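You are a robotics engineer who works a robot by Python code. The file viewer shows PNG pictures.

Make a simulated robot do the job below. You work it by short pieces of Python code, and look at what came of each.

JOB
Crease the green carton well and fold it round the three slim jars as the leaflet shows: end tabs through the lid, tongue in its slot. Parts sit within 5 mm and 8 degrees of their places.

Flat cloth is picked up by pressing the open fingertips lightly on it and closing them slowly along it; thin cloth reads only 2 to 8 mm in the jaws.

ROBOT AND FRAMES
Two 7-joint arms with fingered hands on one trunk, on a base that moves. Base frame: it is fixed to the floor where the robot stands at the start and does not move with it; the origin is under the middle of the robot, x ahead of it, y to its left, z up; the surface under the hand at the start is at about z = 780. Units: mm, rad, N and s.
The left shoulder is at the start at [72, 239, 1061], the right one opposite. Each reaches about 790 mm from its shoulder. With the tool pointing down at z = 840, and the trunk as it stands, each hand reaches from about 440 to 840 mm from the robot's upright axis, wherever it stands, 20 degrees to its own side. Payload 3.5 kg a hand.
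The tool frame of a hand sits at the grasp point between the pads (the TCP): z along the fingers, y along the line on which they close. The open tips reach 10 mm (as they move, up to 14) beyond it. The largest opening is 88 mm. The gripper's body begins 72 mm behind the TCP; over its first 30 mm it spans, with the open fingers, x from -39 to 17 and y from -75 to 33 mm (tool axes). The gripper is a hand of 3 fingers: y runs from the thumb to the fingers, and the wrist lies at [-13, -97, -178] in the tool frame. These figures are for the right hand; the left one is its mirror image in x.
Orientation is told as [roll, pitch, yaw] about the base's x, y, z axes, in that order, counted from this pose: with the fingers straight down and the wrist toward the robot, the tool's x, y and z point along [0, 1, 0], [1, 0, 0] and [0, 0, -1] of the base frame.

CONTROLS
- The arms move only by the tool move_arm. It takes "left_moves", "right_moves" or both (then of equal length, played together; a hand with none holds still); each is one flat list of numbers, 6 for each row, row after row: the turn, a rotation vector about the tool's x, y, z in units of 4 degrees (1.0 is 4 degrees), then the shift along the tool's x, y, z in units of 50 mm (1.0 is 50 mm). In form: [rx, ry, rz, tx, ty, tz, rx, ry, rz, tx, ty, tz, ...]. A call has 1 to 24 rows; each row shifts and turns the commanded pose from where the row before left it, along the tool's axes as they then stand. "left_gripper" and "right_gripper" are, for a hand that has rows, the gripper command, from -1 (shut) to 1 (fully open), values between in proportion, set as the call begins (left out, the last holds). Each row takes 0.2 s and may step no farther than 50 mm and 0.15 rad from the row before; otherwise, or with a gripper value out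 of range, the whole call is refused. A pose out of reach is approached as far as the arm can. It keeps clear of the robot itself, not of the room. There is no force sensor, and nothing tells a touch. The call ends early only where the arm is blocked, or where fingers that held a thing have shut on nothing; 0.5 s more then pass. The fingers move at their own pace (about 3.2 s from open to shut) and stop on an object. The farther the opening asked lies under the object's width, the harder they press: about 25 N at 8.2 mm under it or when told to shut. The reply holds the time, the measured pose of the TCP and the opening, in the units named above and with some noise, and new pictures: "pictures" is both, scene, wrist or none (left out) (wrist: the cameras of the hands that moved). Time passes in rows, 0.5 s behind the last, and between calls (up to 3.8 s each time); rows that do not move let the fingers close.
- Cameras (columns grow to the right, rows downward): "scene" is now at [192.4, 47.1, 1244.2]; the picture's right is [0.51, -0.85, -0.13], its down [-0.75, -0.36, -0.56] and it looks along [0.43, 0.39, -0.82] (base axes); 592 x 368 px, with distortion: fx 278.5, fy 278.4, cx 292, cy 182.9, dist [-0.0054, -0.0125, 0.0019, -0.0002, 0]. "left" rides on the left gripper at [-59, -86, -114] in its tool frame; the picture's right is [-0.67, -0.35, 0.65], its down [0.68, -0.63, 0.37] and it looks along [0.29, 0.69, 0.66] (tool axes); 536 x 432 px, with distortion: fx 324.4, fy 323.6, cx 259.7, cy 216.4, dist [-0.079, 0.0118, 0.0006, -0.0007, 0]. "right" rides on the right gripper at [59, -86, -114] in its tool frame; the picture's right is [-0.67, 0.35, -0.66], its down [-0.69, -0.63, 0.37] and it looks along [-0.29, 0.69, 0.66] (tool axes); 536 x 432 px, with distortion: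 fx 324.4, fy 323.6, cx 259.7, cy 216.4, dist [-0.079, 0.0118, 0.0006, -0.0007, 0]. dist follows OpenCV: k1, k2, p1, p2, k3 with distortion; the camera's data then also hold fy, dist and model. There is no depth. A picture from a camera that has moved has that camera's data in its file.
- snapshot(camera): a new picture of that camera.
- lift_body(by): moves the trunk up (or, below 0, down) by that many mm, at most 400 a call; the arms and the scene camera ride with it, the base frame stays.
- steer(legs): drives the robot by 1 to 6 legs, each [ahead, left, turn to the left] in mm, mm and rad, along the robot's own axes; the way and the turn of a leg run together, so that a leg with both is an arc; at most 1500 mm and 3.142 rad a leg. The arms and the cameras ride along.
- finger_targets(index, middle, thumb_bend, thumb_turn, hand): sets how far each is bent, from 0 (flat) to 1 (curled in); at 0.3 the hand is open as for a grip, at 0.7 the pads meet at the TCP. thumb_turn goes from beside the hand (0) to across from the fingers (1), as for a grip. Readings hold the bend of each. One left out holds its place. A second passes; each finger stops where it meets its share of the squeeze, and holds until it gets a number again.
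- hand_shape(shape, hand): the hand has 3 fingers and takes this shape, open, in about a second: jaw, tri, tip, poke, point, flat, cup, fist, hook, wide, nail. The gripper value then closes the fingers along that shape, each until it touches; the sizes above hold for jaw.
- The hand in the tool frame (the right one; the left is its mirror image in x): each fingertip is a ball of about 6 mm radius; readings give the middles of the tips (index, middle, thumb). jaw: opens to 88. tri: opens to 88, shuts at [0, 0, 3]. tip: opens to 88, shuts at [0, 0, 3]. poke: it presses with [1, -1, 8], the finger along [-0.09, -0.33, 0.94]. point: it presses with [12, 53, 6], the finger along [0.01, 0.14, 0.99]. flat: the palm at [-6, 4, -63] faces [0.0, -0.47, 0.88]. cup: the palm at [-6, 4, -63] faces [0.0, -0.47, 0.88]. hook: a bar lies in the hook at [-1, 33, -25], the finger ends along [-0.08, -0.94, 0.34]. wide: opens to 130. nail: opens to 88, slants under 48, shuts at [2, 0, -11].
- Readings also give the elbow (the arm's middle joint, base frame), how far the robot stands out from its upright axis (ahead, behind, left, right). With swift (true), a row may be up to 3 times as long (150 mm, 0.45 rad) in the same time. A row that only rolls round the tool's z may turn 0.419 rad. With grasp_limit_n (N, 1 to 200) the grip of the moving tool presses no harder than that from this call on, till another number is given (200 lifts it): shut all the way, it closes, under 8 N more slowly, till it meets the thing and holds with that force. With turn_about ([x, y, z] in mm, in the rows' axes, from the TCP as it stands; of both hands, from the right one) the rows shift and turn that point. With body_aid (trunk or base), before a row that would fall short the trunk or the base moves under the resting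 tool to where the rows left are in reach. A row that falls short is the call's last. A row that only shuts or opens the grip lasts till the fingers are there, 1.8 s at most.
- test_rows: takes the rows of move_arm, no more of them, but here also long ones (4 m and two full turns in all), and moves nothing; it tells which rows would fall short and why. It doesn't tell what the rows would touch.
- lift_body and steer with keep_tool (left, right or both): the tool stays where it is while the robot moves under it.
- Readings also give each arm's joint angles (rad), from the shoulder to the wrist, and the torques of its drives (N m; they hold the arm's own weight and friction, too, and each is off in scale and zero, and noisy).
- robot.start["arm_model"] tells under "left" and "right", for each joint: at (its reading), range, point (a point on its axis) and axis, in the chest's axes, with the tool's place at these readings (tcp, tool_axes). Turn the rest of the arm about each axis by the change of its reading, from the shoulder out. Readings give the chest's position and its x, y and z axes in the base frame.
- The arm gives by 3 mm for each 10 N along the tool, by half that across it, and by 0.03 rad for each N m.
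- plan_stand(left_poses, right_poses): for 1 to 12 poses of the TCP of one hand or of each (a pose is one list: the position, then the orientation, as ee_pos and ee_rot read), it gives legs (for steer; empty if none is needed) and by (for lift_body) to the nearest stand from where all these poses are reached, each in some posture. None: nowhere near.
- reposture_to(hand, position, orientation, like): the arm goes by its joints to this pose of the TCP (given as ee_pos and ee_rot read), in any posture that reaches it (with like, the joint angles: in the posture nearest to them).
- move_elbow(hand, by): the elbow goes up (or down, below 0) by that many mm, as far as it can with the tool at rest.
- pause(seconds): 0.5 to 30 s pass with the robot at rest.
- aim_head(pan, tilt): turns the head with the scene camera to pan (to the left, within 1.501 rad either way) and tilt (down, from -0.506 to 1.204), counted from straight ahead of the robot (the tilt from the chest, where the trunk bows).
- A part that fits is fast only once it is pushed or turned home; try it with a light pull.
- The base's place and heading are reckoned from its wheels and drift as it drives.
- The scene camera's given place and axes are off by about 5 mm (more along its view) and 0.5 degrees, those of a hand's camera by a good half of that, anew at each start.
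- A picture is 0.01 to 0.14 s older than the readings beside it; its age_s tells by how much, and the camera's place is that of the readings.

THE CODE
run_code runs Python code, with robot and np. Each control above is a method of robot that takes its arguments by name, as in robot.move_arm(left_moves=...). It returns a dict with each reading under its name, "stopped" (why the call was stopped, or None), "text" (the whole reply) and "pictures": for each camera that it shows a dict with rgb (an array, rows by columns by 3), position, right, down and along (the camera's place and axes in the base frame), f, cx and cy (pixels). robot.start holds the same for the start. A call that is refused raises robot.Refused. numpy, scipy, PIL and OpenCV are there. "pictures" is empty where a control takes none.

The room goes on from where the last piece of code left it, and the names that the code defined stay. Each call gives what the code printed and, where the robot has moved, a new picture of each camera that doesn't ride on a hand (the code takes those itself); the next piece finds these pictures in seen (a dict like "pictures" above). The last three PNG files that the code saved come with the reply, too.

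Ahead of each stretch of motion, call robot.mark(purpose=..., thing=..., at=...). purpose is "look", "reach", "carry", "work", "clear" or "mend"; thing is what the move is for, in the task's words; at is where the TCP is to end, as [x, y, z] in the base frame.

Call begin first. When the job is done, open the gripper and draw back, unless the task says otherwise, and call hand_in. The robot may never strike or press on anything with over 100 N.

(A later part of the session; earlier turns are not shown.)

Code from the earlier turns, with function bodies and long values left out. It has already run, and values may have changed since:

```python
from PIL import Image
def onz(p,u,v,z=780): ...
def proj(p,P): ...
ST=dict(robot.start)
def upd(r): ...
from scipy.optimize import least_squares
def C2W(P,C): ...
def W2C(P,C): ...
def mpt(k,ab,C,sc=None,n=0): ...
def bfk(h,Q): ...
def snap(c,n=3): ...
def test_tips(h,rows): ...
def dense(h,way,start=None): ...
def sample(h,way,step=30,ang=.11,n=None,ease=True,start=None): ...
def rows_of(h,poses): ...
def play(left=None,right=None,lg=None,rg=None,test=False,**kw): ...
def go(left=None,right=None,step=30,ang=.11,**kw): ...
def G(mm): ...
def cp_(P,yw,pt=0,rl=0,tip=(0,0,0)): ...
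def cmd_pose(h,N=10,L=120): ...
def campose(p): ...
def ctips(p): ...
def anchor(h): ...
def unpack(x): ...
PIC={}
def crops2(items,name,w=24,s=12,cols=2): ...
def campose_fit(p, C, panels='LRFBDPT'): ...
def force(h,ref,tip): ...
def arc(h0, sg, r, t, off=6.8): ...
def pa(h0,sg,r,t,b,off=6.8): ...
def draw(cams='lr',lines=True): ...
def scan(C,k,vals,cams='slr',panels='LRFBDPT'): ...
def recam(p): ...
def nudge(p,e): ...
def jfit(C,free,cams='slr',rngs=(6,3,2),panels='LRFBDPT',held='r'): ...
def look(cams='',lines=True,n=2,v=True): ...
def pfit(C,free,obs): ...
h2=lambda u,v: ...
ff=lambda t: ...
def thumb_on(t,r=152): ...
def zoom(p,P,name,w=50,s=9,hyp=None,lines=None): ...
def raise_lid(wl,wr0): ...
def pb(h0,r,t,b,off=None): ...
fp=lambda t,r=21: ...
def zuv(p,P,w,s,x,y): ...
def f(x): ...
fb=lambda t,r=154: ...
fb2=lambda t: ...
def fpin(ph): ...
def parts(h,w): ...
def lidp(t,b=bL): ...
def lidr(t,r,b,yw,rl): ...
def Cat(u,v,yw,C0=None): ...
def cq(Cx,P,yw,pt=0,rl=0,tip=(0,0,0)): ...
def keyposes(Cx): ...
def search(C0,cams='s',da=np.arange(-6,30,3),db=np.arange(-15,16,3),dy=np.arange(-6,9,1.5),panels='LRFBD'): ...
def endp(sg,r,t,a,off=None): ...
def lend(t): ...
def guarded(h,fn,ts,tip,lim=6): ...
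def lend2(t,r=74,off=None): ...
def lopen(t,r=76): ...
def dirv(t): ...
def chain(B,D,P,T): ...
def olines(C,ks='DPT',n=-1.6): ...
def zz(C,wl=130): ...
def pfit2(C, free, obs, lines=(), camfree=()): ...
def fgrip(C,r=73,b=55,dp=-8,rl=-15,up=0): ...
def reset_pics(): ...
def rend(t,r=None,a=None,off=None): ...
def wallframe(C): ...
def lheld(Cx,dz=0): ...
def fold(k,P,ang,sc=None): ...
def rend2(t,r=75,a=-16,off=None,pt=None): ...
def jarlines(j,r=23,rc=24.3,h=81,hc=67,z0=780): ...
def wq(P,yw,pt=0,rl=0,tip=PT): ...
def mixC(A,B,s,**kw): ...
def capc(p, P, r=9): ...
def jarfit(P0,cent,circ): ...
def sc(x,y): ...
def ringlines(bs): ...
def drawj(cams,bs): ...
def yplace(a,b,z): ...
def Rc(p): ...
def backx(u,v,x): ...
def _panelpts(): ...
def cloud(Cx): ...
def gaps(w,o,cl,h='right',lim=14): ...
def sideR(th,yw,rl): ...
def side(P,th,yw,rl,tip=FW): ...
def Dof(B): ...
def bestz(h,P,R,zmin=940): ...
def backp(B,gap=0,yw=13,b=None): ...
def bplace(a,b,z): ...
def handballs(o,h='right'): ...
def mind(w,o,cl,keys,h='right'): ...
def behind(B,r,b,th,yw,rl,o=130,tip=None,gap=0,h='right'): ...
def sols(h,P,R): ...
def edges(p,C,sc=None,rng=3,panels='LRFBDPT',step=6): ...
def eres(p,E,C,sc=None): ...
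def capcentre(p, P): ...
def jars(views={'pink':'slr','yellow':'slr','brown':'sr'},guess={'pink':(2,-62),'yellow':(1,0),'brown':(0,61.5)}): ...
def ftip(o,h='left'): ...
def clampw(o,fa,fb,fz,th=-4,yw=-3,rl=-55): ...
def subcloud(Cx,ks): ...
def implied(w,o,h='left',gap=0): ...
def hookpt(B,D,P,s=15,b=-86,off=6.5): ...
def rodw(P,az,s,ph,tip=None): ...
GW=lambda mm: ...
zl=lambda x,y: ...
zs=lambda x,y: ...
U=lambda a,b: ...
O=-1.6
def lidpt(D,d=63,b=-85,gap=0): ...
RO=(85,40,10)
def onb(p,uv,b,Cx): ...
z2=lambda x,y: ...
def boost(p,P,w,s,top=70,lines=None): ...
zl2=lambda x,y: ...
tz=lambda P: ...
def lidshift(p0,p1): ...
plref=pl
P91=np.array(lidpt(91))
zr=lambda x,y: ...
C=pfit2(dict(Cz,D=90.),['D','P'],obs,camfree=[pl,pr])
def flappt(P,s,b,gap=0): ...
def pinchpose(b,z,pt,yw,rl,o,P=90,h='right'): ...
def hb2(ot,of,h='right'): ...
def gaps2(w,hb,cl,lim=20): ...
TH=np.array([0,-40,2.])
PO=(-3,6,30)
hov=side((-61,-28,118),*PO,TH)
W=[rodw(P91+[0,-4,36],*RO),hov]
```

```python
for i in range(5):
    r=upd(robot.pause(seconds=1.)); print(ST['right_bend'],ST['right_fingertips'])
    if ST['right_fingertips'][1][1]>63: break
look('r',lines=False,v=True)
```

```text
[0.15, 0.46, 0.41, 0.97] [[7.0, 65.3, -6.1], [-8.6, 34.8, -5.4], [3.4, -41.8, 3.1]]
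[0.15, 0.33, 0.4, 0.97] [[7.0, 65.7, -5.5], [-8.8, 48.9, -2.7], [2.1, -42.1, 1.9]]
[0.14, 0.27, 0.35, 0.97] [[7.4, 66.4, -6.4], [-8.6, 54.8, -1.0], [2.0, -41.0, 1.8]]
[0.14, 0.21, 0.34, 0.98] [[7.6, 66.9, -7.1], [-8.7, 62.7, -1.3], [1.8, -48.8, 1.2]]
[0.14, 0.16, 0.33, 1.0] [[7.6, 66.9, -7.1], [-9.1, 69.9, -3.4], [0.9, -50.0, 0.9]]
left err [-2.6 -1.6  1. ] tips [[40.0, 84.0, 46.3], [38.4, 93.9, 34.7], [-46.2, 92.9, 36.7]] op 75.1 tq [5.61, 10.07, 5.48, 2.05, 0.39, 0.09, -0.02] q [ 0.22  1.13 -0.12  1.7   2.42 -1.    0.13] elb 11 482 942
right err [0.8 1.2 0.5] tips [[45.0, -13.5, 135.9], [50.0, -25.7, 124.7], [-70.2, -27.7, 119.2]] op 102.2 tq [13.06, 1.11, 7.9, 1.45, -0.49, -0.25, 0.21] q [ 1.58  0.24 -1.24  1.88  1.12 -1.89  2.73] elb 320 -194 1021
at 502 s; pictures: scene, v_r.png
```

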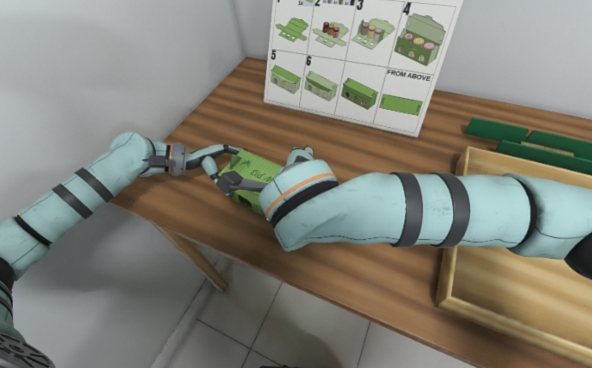

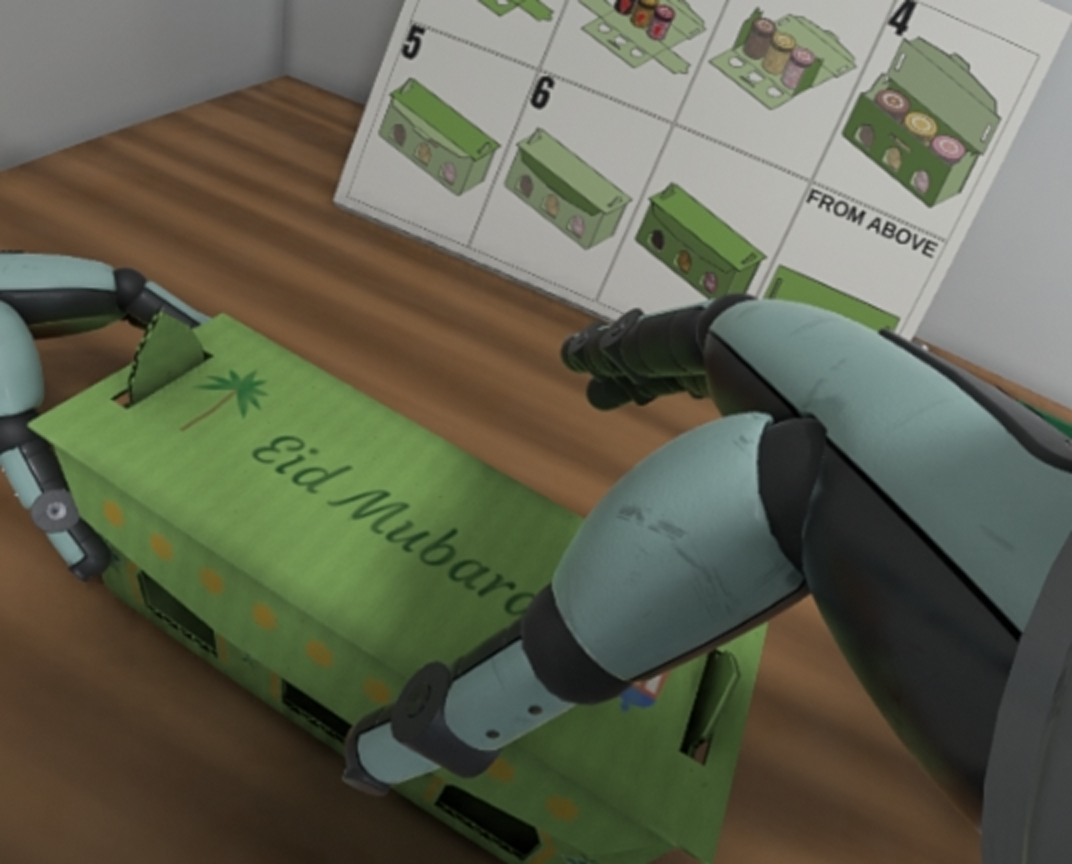

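```python
pr=PIC['r']
pts=[W2C(onz(pr,*h2(u,v),781.5+87.8),C).round(1) for u,v in ((222,313),(29,425),(767,622))]; print(pts)
da=np.mean([pts[0][0]-33.2,pts[1][0]+43.2,pts[2][0]-33.2]); print(da)
assert abs(da)<2.5
PIN=side((-62+da,-22,63),*PO,TH)
robot.mark(purpose='reach',thing='flap and tongue of the green carton',at=PIN[0].tolist())
go(right=[side((-61+da,-24,80),*PO,TH),PIN],step=10,grasp_limit_n=14)
look('lr',lines=False,v=True); print(ST['right_bend'],ST['right_fingertips'],lidshift(plref,PIC['l']))
```

```text
[array([ 35. , 110.9,  87.8]), array([-40.6, 110.4,  87.8]), array([  34.5, -104.5,   87.8])]
1.8999999999999986
left err [-2.6 -1.6  1. ] tips [[40.0, 84.0, 46.3], [38.3, 93.9, 34.7], [-46.2, 92.9, 36.7]] op 75.1 tq [5.75, 9.79, 5.55, 2.03, 0.41, 0.1, -0.02] q [ 0.22  1.13 -0.12  1.7   2.42 -1.    0.13] elb 11 482 942
right err [0.4 1.6 1.7] tips [[45.6, -7.1, 82.2], [51.2, -18.6, 70.4], [-69.4, -19.6, 65.6]] op 102.1 tq [12.75, 0.15, 7.18, 2.5, -0.35, -0.15, 0.2] q [ 1.49  0.2  -1.32  1.8   0.95 -1.78  2.69] elb 311 -196 987
[0.14, 0.15, 0.33, 1.0] [[7.6, 66.9, -7.1], [-8.9, 70.6, -2.6], [2.5, -49.5, 1.5]] [-3.   8.5]
at 504 s; pictures: scene, v_l.png, v_r.png
```

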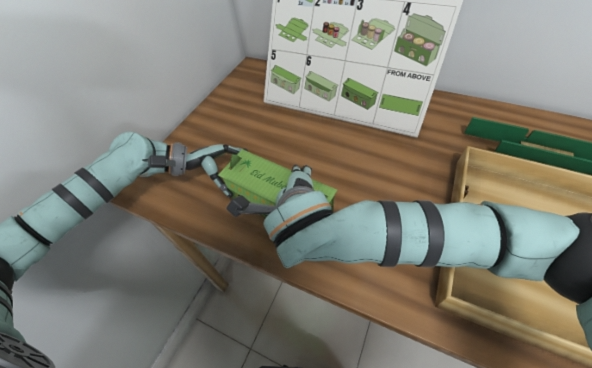

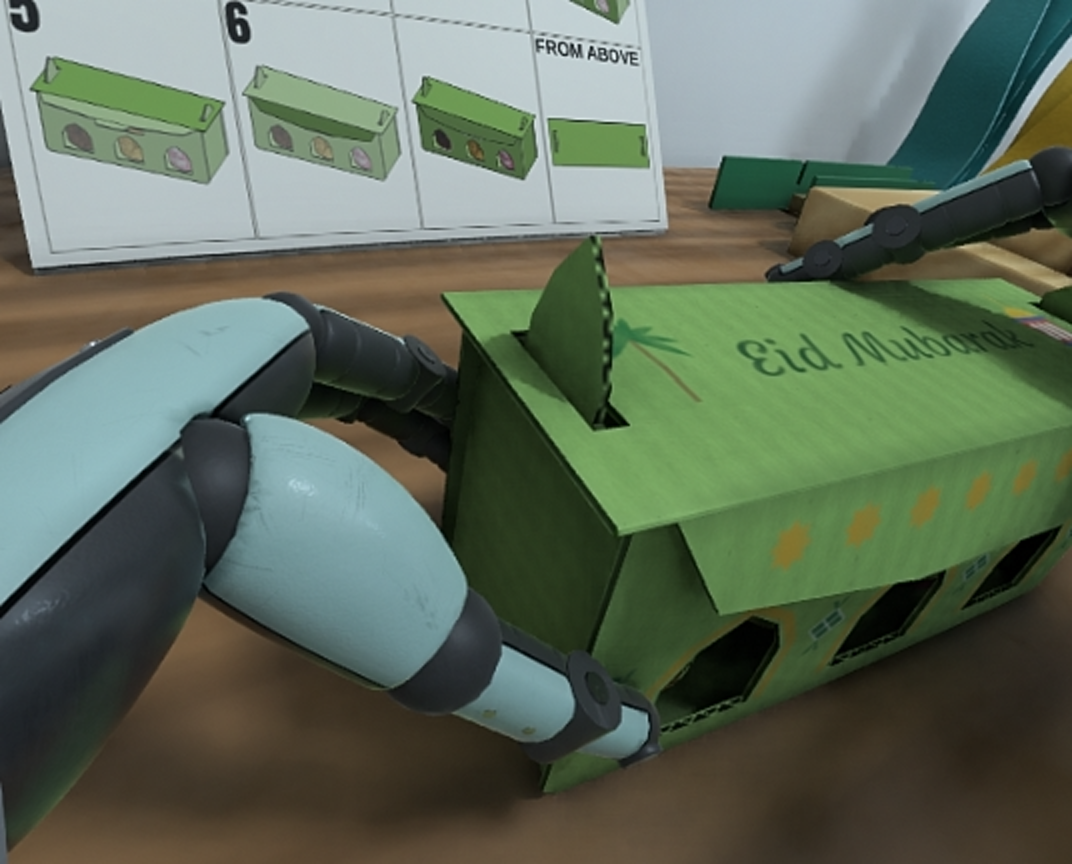

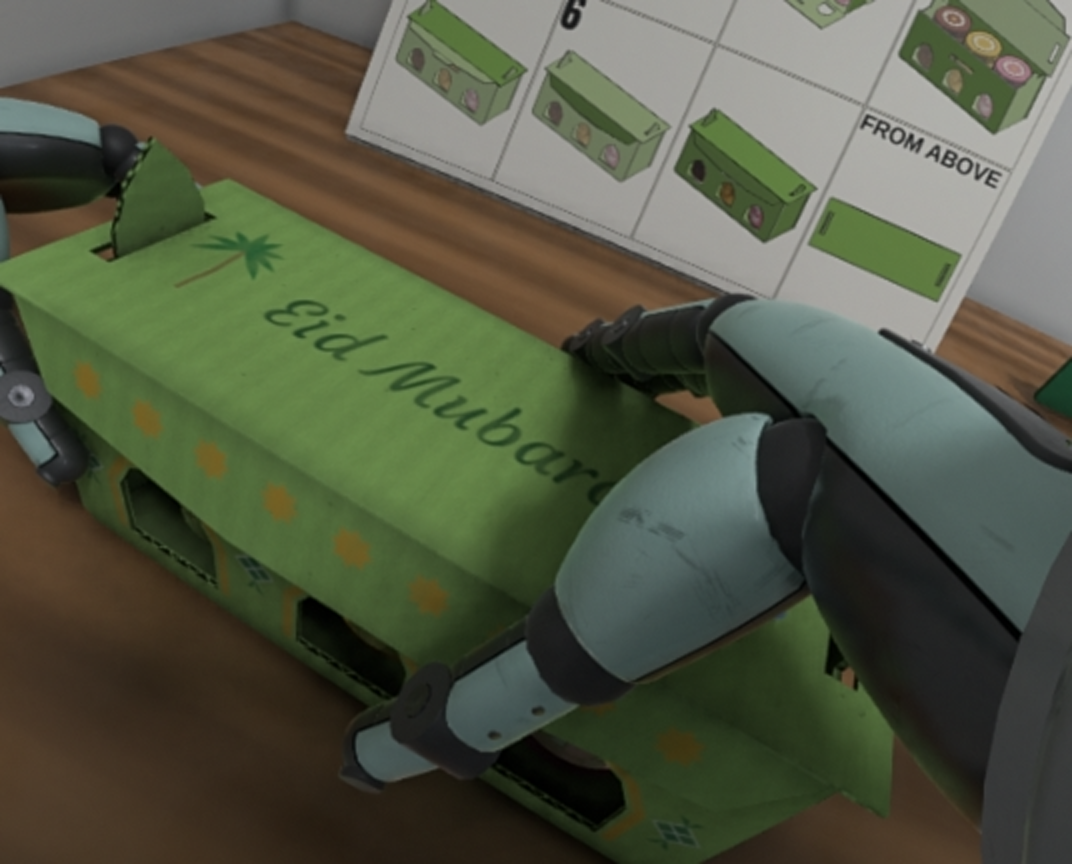

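```python
robot.mark(purpose='work',thing='tongue of the green carton',at=PIN[0].tolist())
r=upd(robot.finger_targets(index=.2,middle=.21,thumb_bend=.52,hand='right')); print(ST['right_bend'],ST['right_fingertips'])
r=upd(robot.pause(seconds=1.)); 
look('lr',lines=False,v=True); print(ST['right_bend'],ST['right_fingertips'],lidshift(plref,PIC['l']))
```

```text
[0.18, 0.21, 0.33, 0.99] [[6.6, 63.7, -5.5], [-9.1, 63.1, 1.1], [-0.6, -43.2, 3.1]]
left err [-2.6 -1.9  1.1] tips [[39.3, 84.2, 45.8], [38.3, 93.5, 34.8], [-46.2, 92.7, 36.7]] op 74.9 tq [5.63, 10.3, 5.55, 1.96, 0.4, 0.25, 0.07] q [ 0.22  1.13 -0.12  1.7   2.42 -1.01  0.13] elb 11 482 942
right err [0.9 0.2 0.4] tips [[41.6, -9.3, 79.3], [44.3, -19.4, 65.5], [-59.2, -21.6, 61.6]] op 89.0 tq [11.05, -1.32, 5.75, 3.21, 0.28, 0.33, 0.1] q [ 1.5   0.21 -1.34  1.81  0.96 -1.77  2.71] elb 312 -196 993
[0.18, 0.21, 0.33, 0.99] [[6.7, 62.3, -5.9], [-9.1, 63.1, 1.1], [-0.6, -40.1, 3.4]] [-1.5  9.3]
at 507 s; pictures: scene, v_l.png, v_r.png
```

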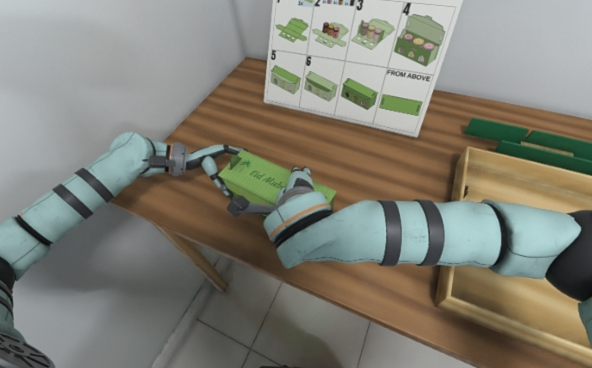

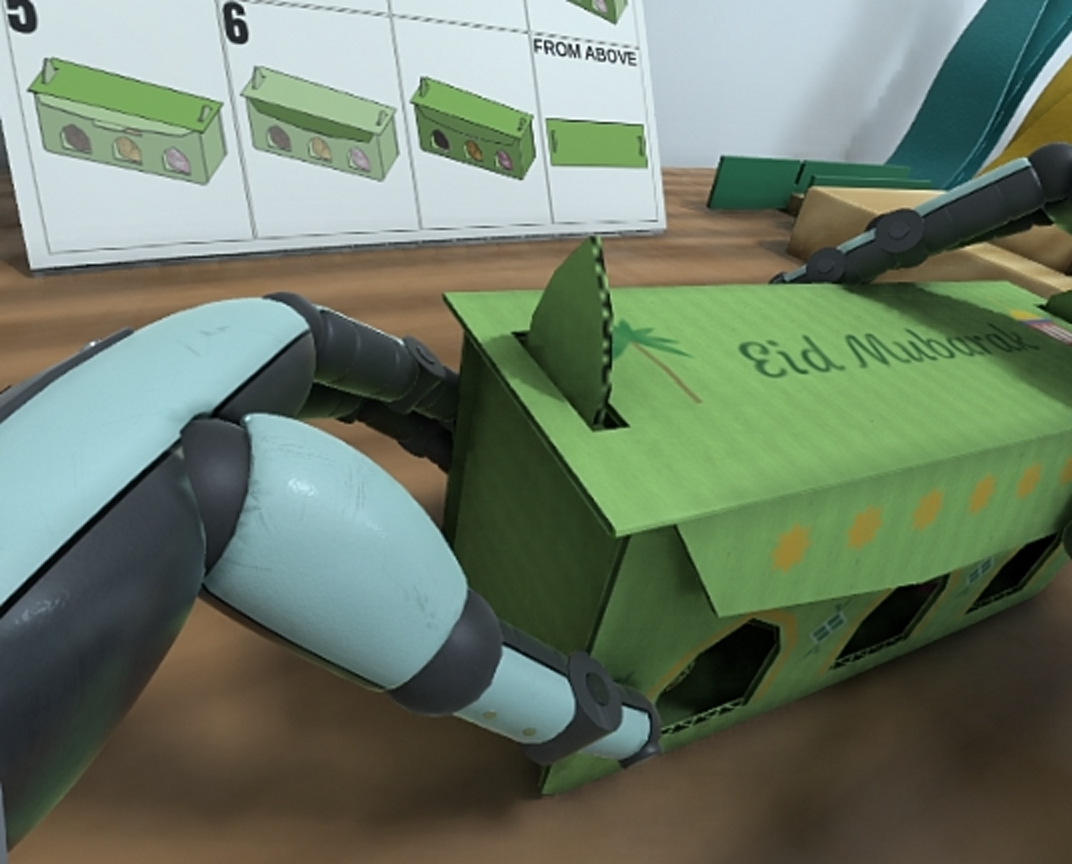

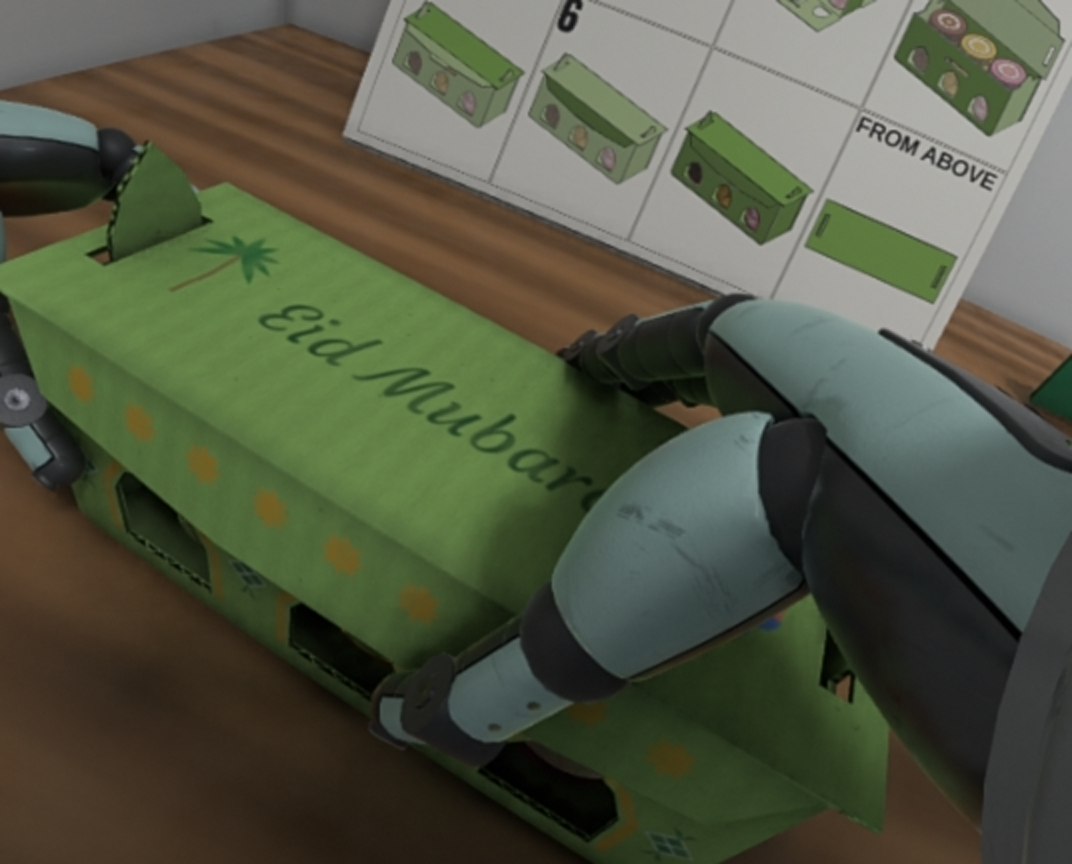

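```python
TQ1=np.array([12.75,0.15,7.18,2.5,-0.35,-0.15,0.2])
print(force('right',TQ1,np.array([0,55,-15.])).round(1))
r=upd(robot.pause(seconds=1.)); print(r['text'][-600:])
look('lr',lines=False,v=True); print(ST['right_bend'],ST['right_fingertips'],lidshift(plref,PIC['l']),force('right',TQ1,np.array([0,55,-15.])).round(1))
```

```text
[ 1.9 -0.5  2.5]

right_shape: fingers
right_bend: [0.18, 0.21, 0.35, 0.98]
right_fingertips: [[6.7, 62.3, -5.9], [-9.1, 63.1, 1.1], [0.8, -36.4, 3.5]]
right_joint angles: [1.504, 0.206, -1.337, 1.806, 0.958, -1.775, 2.707]
right_joint torques: [11.35, -1.26, 5.52, 3.4, 0.15, 0.32, 0.08]
right_elbow: [337.3, -148.5, 992.8]
trunk travel left (down, up): [-164.0, 291.0]
robot x, y, heading: [-73.6, -45.5, 0.207]
stands out: [544.0, 256.0, 579.0, 303.0]
chest position: [-37.5, -35.3, 1081.8]
chest axes: [[0.9536, 0.2008, -0.2245], [-0.2064, 0.9785, -0.0017], [0.2193, 0.0479, 0.9745]]
head pan, tilt: [0.38, 0.721]
left err [-2.7 -1.8  1.1] tips [[39.2, 84.2, 45.8], [38.2, 93.5, 34.8], [-46.3, 92.8, 36.7]] op 75.0 tq [5.66, 10.35, 5.61, 1.85, 0.4, 0.29, 0.07] q [ 0.22  1.13 -0.12  1.7   2.42 -1.01  0.13] elb 11 482 942
right err [0.8 0.2 0.4] tips [[41.5, -9.3, 79.3], [44.2, -19.4, 65.5], [-55.8, -20.0, 62.4]] op 84.7 tq [11.35, -1.26, 5.52, 3.4, 0.15, 0.32, 0.08] q [ 1.5   0.21 -1.34  1.81  0.96 -1.77  2.71] elb 312 -196 993
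[0.18, 0.21, 0.35, 0.98] [[6.7, 62.3, -5.9], [-9.1, 63.1, 1.1], [0.8, -36.4, 3.5]] [-5.8  8.6] [ 1.7 -1.   2.2]
at 508 s; pictures: scene, v_l.png, v_r.png
```

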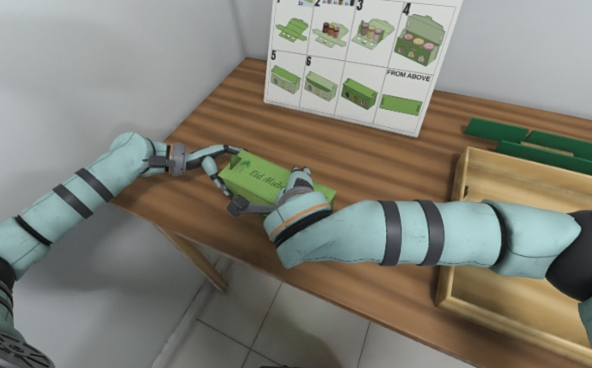

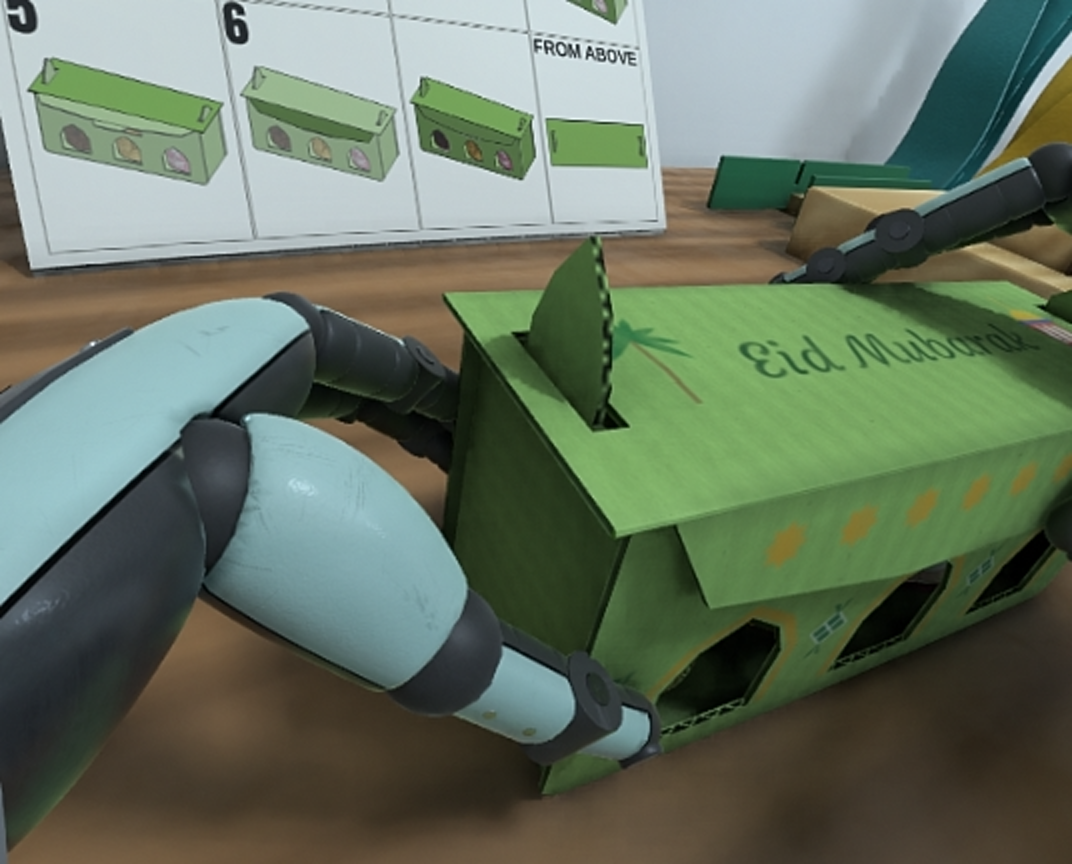

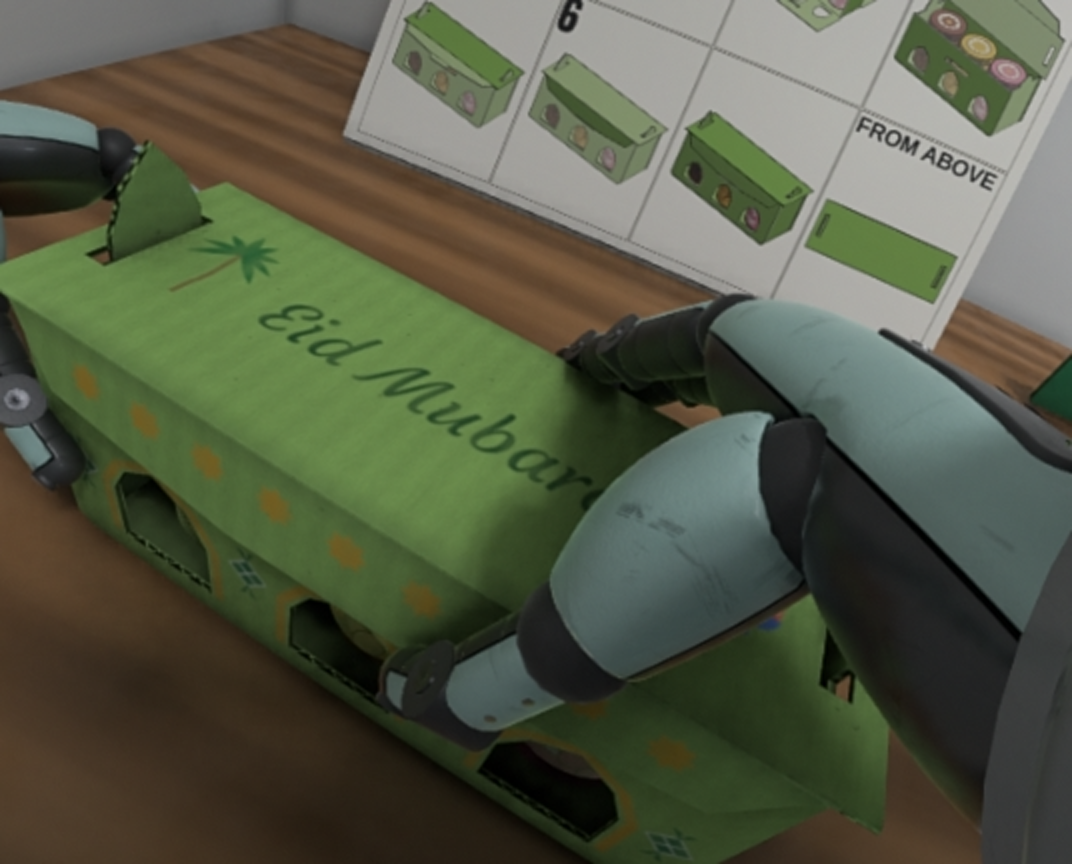

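```python
last=None
for i in range(4):
    r=upd(robot.pause(seconds=1.)); p=snap('left',1); s=lidshift(plref,p); print(ST['right_bend'],ST['right_fingertips'],s,force('right',TQ1,np.array([0,55,-15.])).round(1))
    if s[0]<-9.5: break
look('lr',lines=False,v=True)
```

```text
[0.18, 0.21, 0.38, 0.97] [[6.7, 62.3, -5.9], [-9.1, 63.1, 1.1], [1.5, -33.9, 3.3]] [-7.   7.8] [ 1.5 -1.4  2.1]
[0.18, 0.21, 0.42, 0.97] [[6.7, 62.3, -5.9], [-9.1, 63.1, 1.1], [1.5, -33.9, 3.3]] [-7.2  7.9] [ 0.5 -2.1  3.2]
[0.18, 0.21, 0.43, 0.97] [[6.7, 62.3, -5.9], [-9.1, 63.1, 1.1], [1.5, -33.9, 3.3]] [-7.1  8. ] [ 1.2 -0.5  2.7]
[0.18, 0.21, 0.43, 0.97] [[6.7, 62.3, -5.9], [-9.1, 63.1, 1.1], [1.5, -33.9, 3.3]] [-6.9  7.9] [ 1.7 -0.8  2.1]
left err [-2.8 -1.8  1.1] tips [[39.2, 84.3, 45.8], [38.2, 93.6, 34.8], [-46.4, 92.8, 36.7]] op 74.9 tq [5.92, 10.31, 5.7, 1.81, 0.4, 0.33, 0.06] q [ 0.22  1.13 -0.12  1.7   2.42 -1.01  0.13] elb 11 482 942
right err [0.7 0.2 0.5] tips [[41.4, -9.3, 79.4], [44.1, -19.4, 65.6], [-53.5, -19.2, 63.2]] op 82.3 tq [11.15, -1.3, 5.86, 3.24, 0.17, 0.3, 0.05] q [ 1.5   0.21 -1.34  1.81  0.96 -1.77  2.71] elb 312 -196 993
at 512 s; pictures: scene, v_l.png, v_r.png
```

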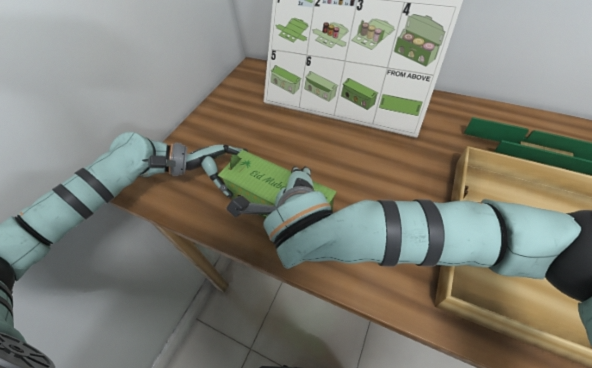

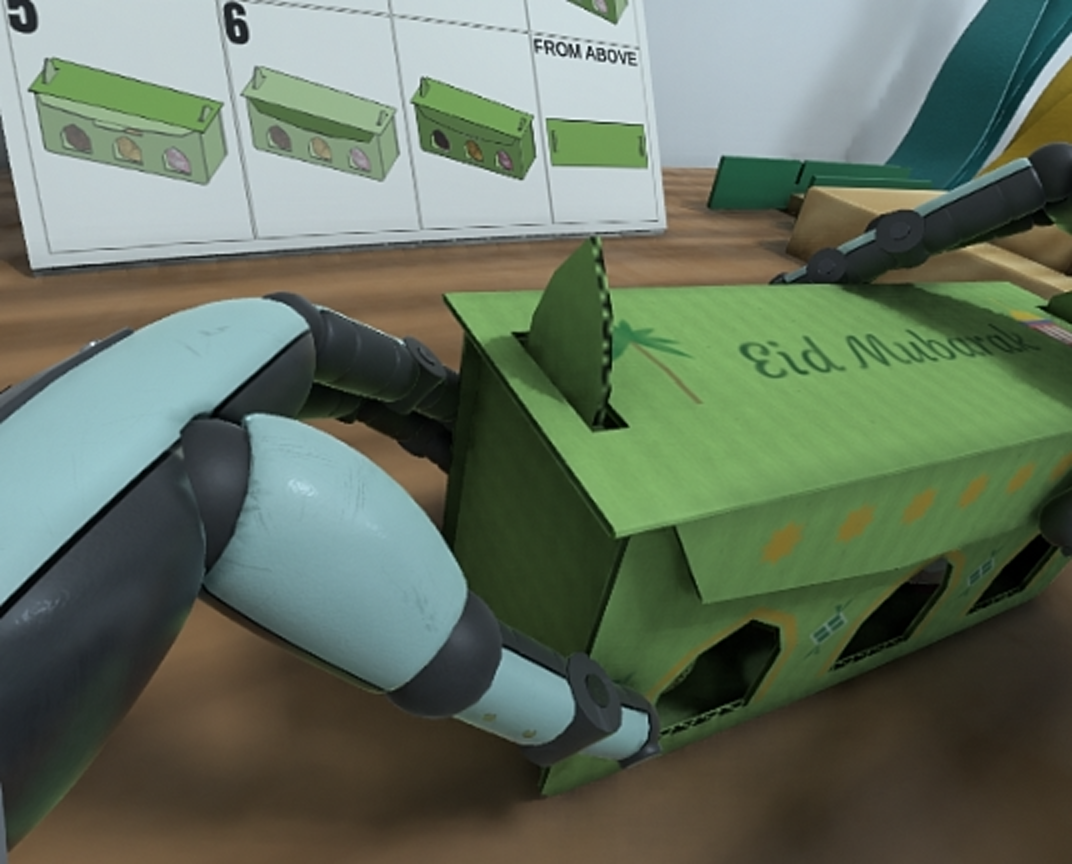

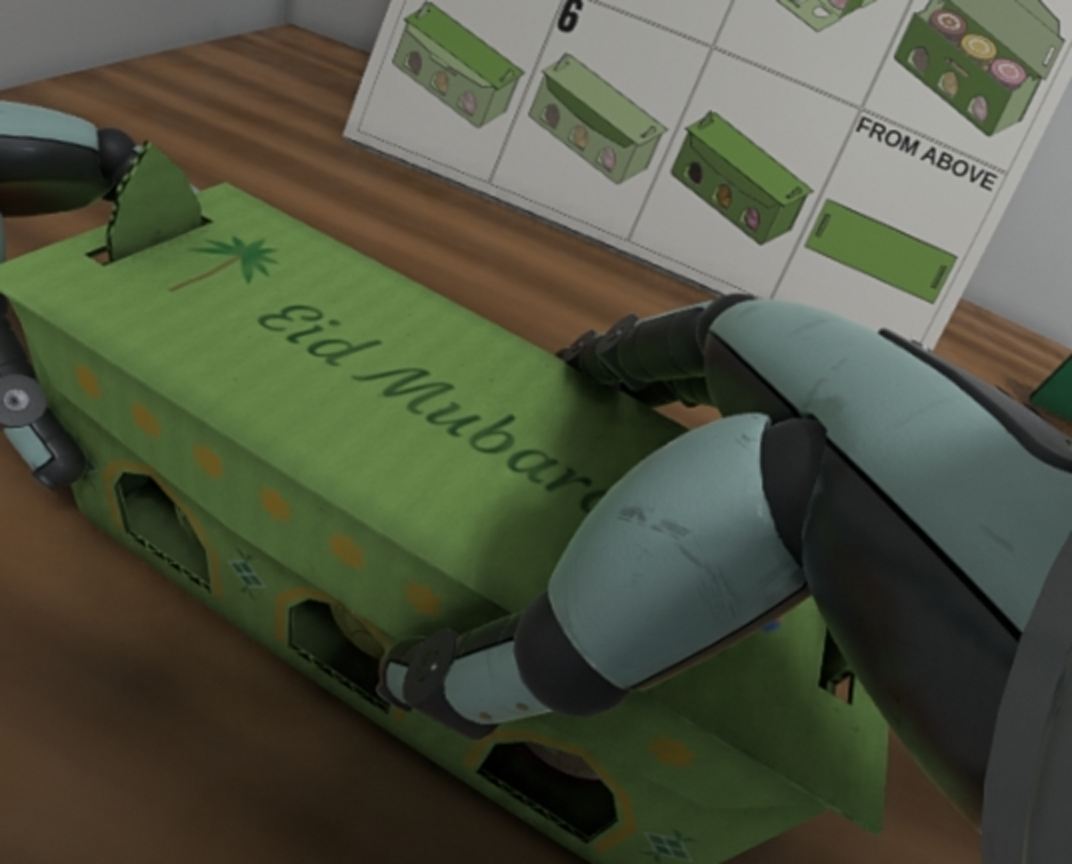

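```python
look('',v=False,n=6)
pl,pr,ps=[PIC[c].get('base',PIC[c]) for c in 'lrs']; Cz=dict(C)
obs=[(pr,'D',U(119.7,106.8),O,h2(222,182)),(pr,'D',U(195.3,-106.8),O,h2(880,828)),(pr,'P',U(195.3,-96.1),O,h2(830,803)),(pr,'P',U(215.1,-84.9),O,h2(716,814)),
(pl,'L',U(-2.7,210),O,h2(590,238)),(pl,'D',U(119.7,106.8),O,h2(443,294)),(pl,'D',U(119.7,-106.8),O,h2(1008,281)),(pl,'D',U(195.3,106.8),O,h2(615,529)),(pl,'F',U(-38.2,100.3),O,h2(543,797)),(pl,'P',U(215.1,84.9),O,h2(704,603)),(pl,'P',U(195.3,96.1),O,h2(678,522))]
c1=pfit2(dict(Cz,P=86.),['x','y','yaw','D','P'],obs,camfree=[pl,pr]); C=c1
for P in (76.4,82,86,90,94): print(P,((proj(pl,mpt('P',U(215.1,84.9),dict(C,P=P),None,O))-proj(pl,mpt('D',U(195.3,106.8),C,None,O)))*2).round(1))
print('seen before',np.array([720-617,614-528]),'now',np.array([704-615,603-529]))
w=campose(pr); print(W2C(ctips(pr),C).round(1),gaps2(w,hb2(54,112),cloud(C)))
Image.fromarray(boost(pl,C2W((-44,85,75),C),45,11.5,170)).save('z_l.png')
Image.fromarray(boost(pr,C2W((-46,-25,72),C),70,7.5,130)).save('z_r.png')
Image.fromarray(boost(pl,C2W((-46,-5,62),C),40,13,170)).save('z_l2.png')
```

```text
pfit2 {'x': 331.8, 'y': 249.29, 'yaw': 0.45, 'D': 89.94, 'P': 87.49} [ 2.9 -1.1  3.7 -0.  -2.5  2.  -2.8 -1.4 -0.7  0.4 -0.5 -1.2 -3.2 -0.8 -0.  -2.1 -1.5 -0.1  0.6  0.9  2.3  2.3] [ 0.4  1.6  0.6 -0.4 -1.6  0.4]
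76.4 [[108.1  95.3]]
82 [[100.2  88.6]]
86 [[94.9 83.3]]
90 [[89.8 77.7]]
94 [[84.9 71.8]]
seen before [103  86] now [89 74]
[[ 42.8  -9.3  79.4]
 [ 45.6 -19.3  65.6]
 [-52.  -20.5  63.2]] {'idx tip': '1.3B@78', 'mid tip': '3.2B@72', 'th tip': '-0.1P@63', 'idx': '3.3B@87', 'mid': '4.8B@87', 'thumb': '-0.2P@88'}
at 512 s; pictures: z_l.png, z_r.png, z_l2.png
```

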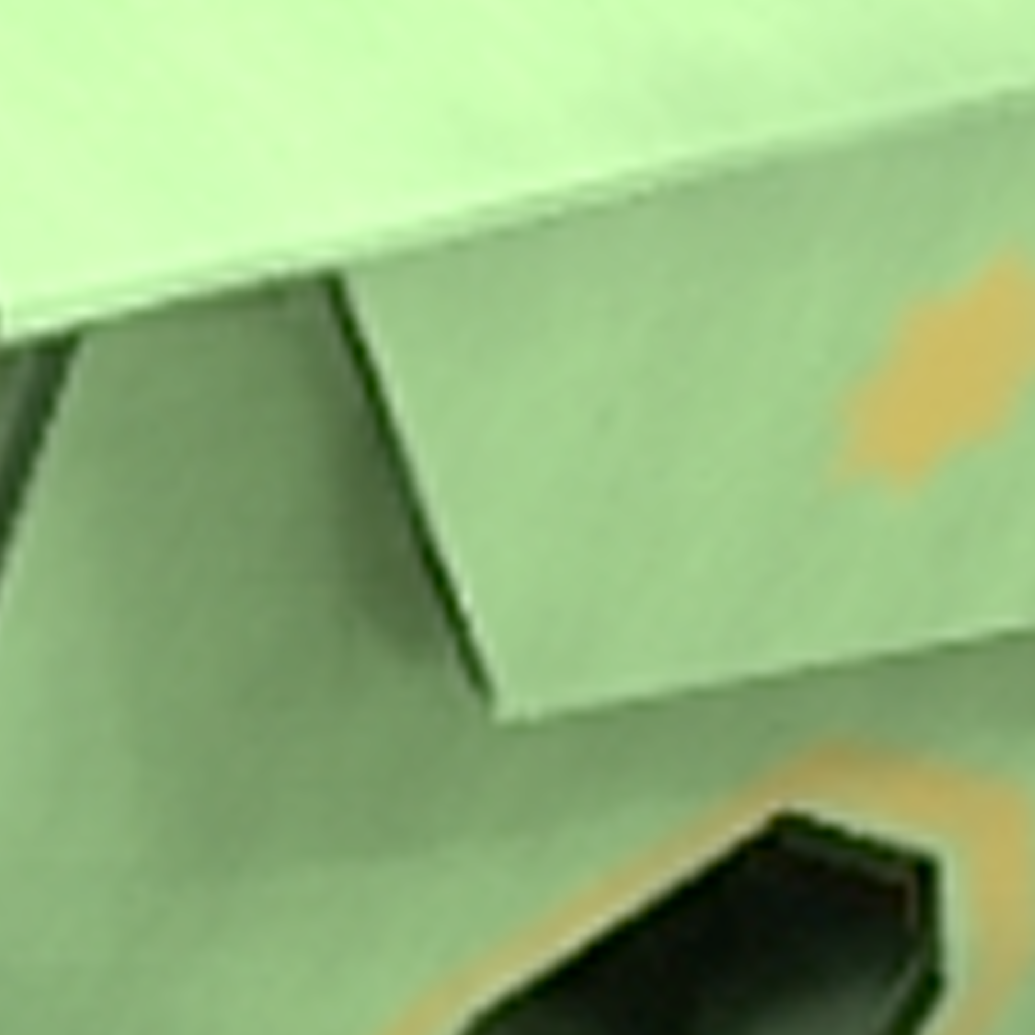

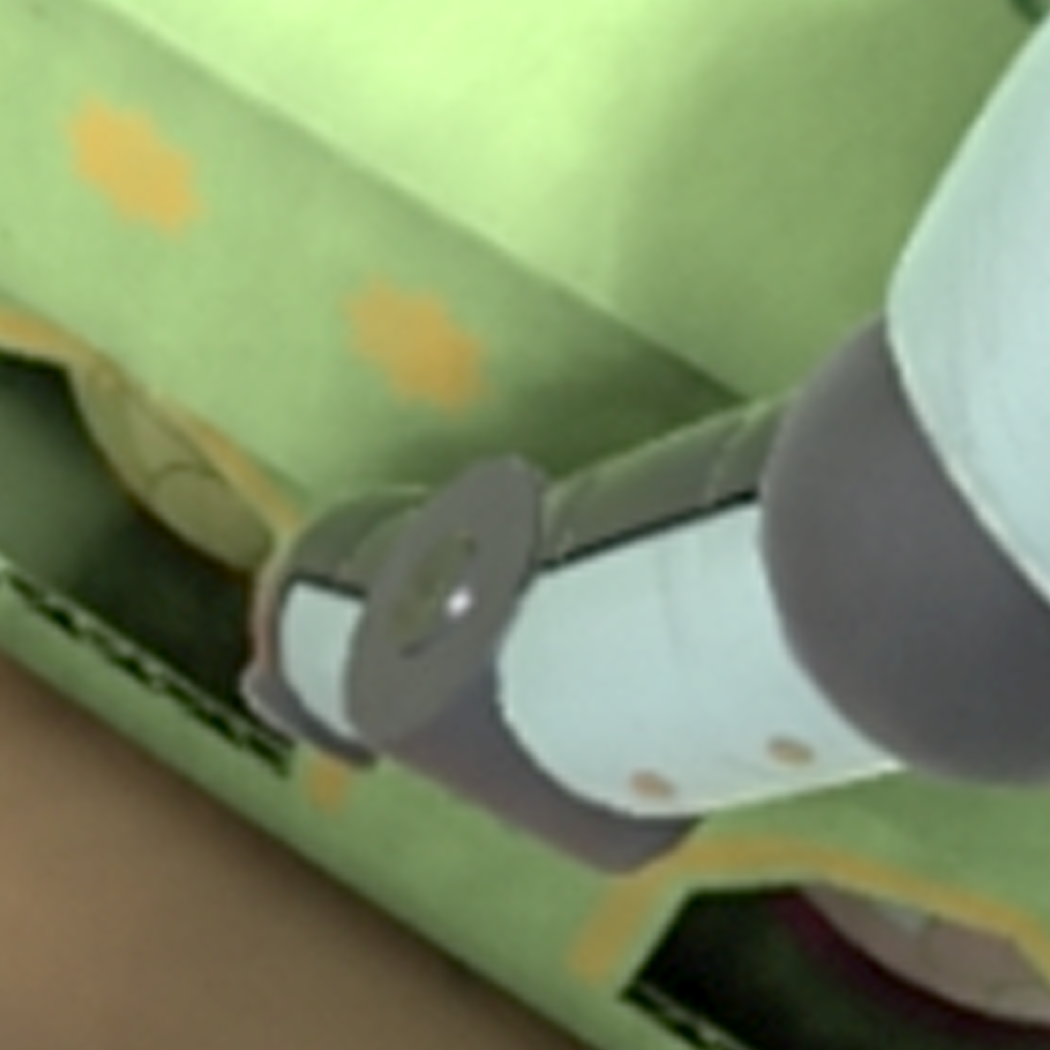

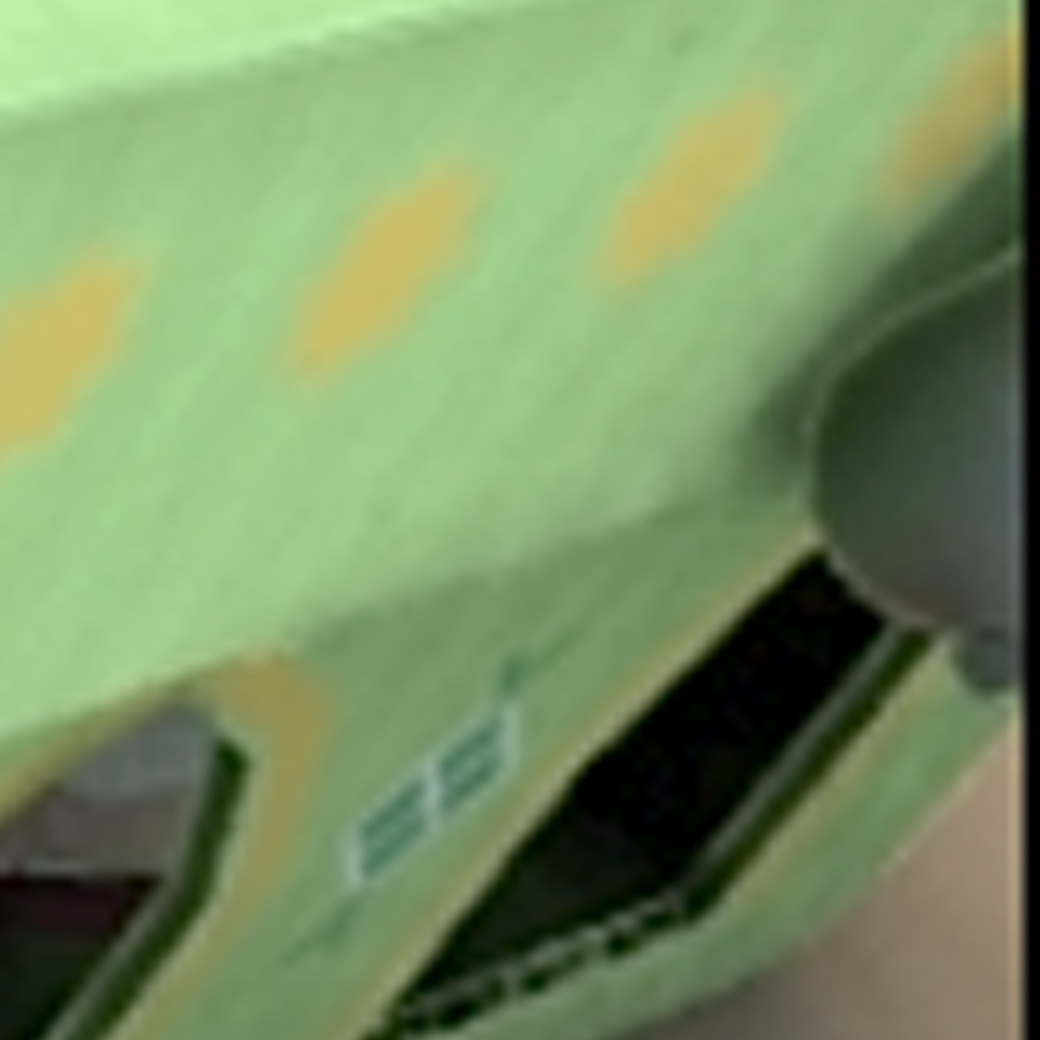

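```python
z3=lambda x,y:zuv(pr,C2W((-46,-25,72),C),70,7.5,x,y)
P_,R_=campose(pr)
def onx(uv,x):
    s=least_squares(lambda q:proj(pr,P_+R_@np.array([x,q[0],q[1]]))[0]-uv,[-36,-18.]); return s.x
for x in (6,8,10):
    q=onx(z3(447,597),x); print(x,q.round(1),W2C(P_+R_@np.array([1,q[0],q[1]]),C).round(1))
hb=hb2(54,112); th=np.linspace(0,2*np.pi,40); L=[]
for a in np.vstack([hb['th tip'][:1],hb['thumb'][[0,3,7]]]):
    X=P_+R_@a[:3]; v=X-np.array(pr['position']); v/=np.linalg.norm(v); e1=np.cross(v,[0,0,1]); e1/=np.linalg.norm(e1); e2=np.cross(v,e1)
    L.append(X+a[3]*(np.outer(np.cos(th),e1)+np.outer(np.sin(th),e2)))
L.append(mpt('P',[U(195.3,b) for b in np.linspace(-96,96,20)],C,None,-.8))
Image.fromarray(boost(pr,C2W((-46,-25,72),C),70,7.5,130,lines=L)).save('z_r.png')
```

```text
6 [-36.2 -11.9] [-54.1 -28.8  76. ]
8 [-38.1 -15.9] [-55.9 -31.   79.3]
10 [-39.9 -19.9] [-57.7 -33.1  82.7]
at 512 s; pictures: z_r.png
```

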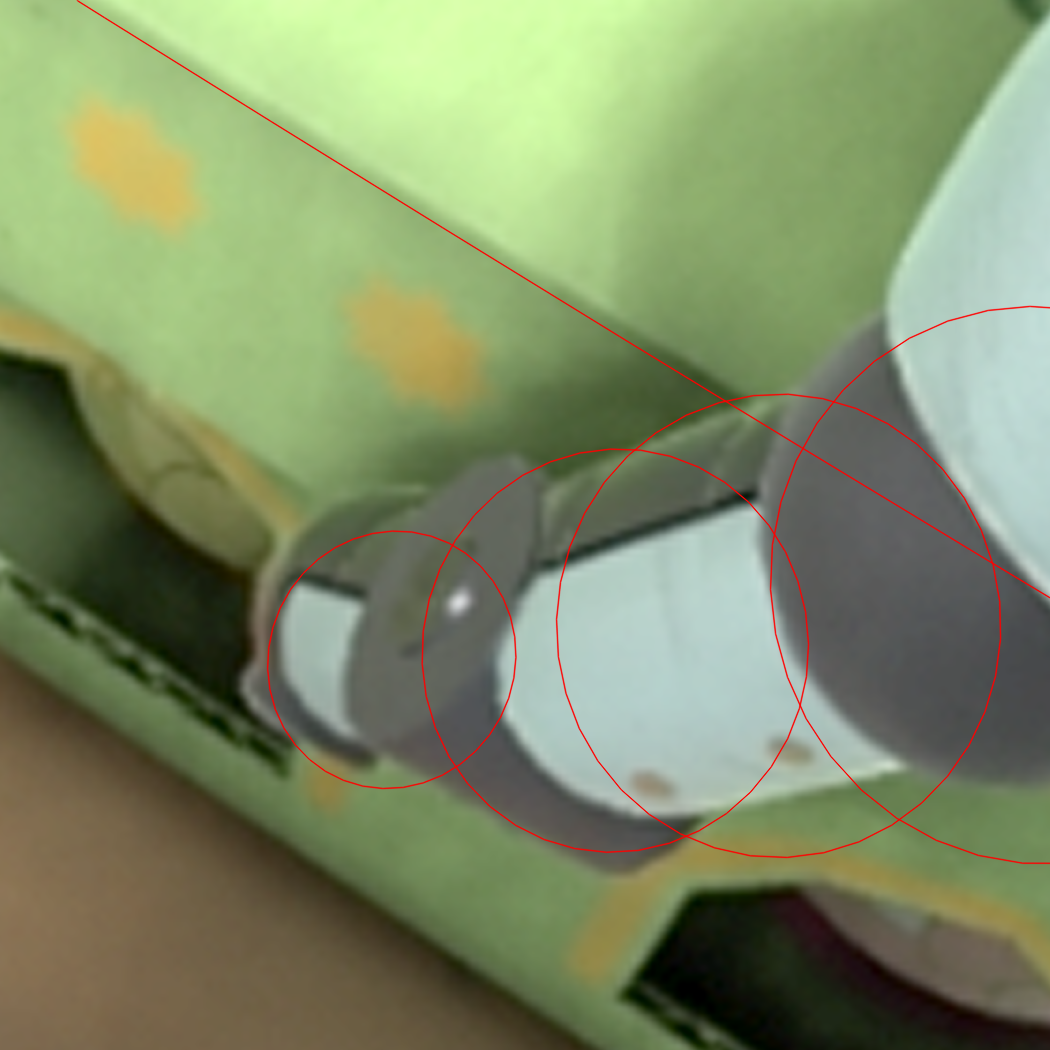

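```python
robot.mark(purpose='work',thing='tongue of the green carton',at=PIN[0].tolist())
r=upd(robot.finger_targets(index=.24,middle=.28,thumb_bend=.64,hand='right')); print(ST['right_bend'],ST['right_fingertips'],lidshift(plref,snap('left',1)))
for i in range(2):
    r=upd(robot.pause(seconds=1.)); p=snap('left',1); s=lidshift(plref,p); print(ST['right_bend'],ST['right_fingertips'],s,force('right',TQ1,np.array([0,15,0.])).round(1))
look('lr',lines=False,v=True)
```

```text
[0.17, 0.26, 0.7, 0.99] [[6.0, 64.1, -5.0], [-10.0, 54.8, 1.3], [-0.6, -26.8, 3.3]] [-7.   5.8]
[0.17, 0.26, 0.7, 0.99] [[6.0, 64.1, -5.0], [-10.3, 55.7, 2.8], [-0.6, -26.8, 3.3]] [-7.5  5.9] [-2.7  0.4  5.1]
[0.17, 0.26, 0.7, 0.99] [[6.0, 64.1, -5.0], [-10.3, 55.7, 2.8], [-0.6, -26.8, 3.3]] [-7.1  5.9] [-2.3  0.3  4.4]
left err [-2.9 -1.9  1.2] tips [[39.1, 84.2, 45.8], [37.9, 93.5, 34.9], [-46.6, 91.5, 36.8]] op 74.6 tq [5.7, 10.38, 5.72, 1.77, 0.4, 0.26, 0.02] q [ 0.23  1.13 -0.12  1.7   2.42 -1.01  0.13] elb 14 479 942
right err [-0.7  0.1  2.3] tips [[43.3, -9.3, 79.9], [37.0, -20.4, 64.6], [-46.1, -21.5, 64.6]] op 77.5 tq [10.93, 0.97, 5.59, 1.18, 0.0, -0.37, -0.07] q [ 1.5   0.21 -1.33  1.81  0.96 -1.77  2.71] elb 314 -196 992
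at 515 s; pictures: scene, v_l.png, v_r.png
```

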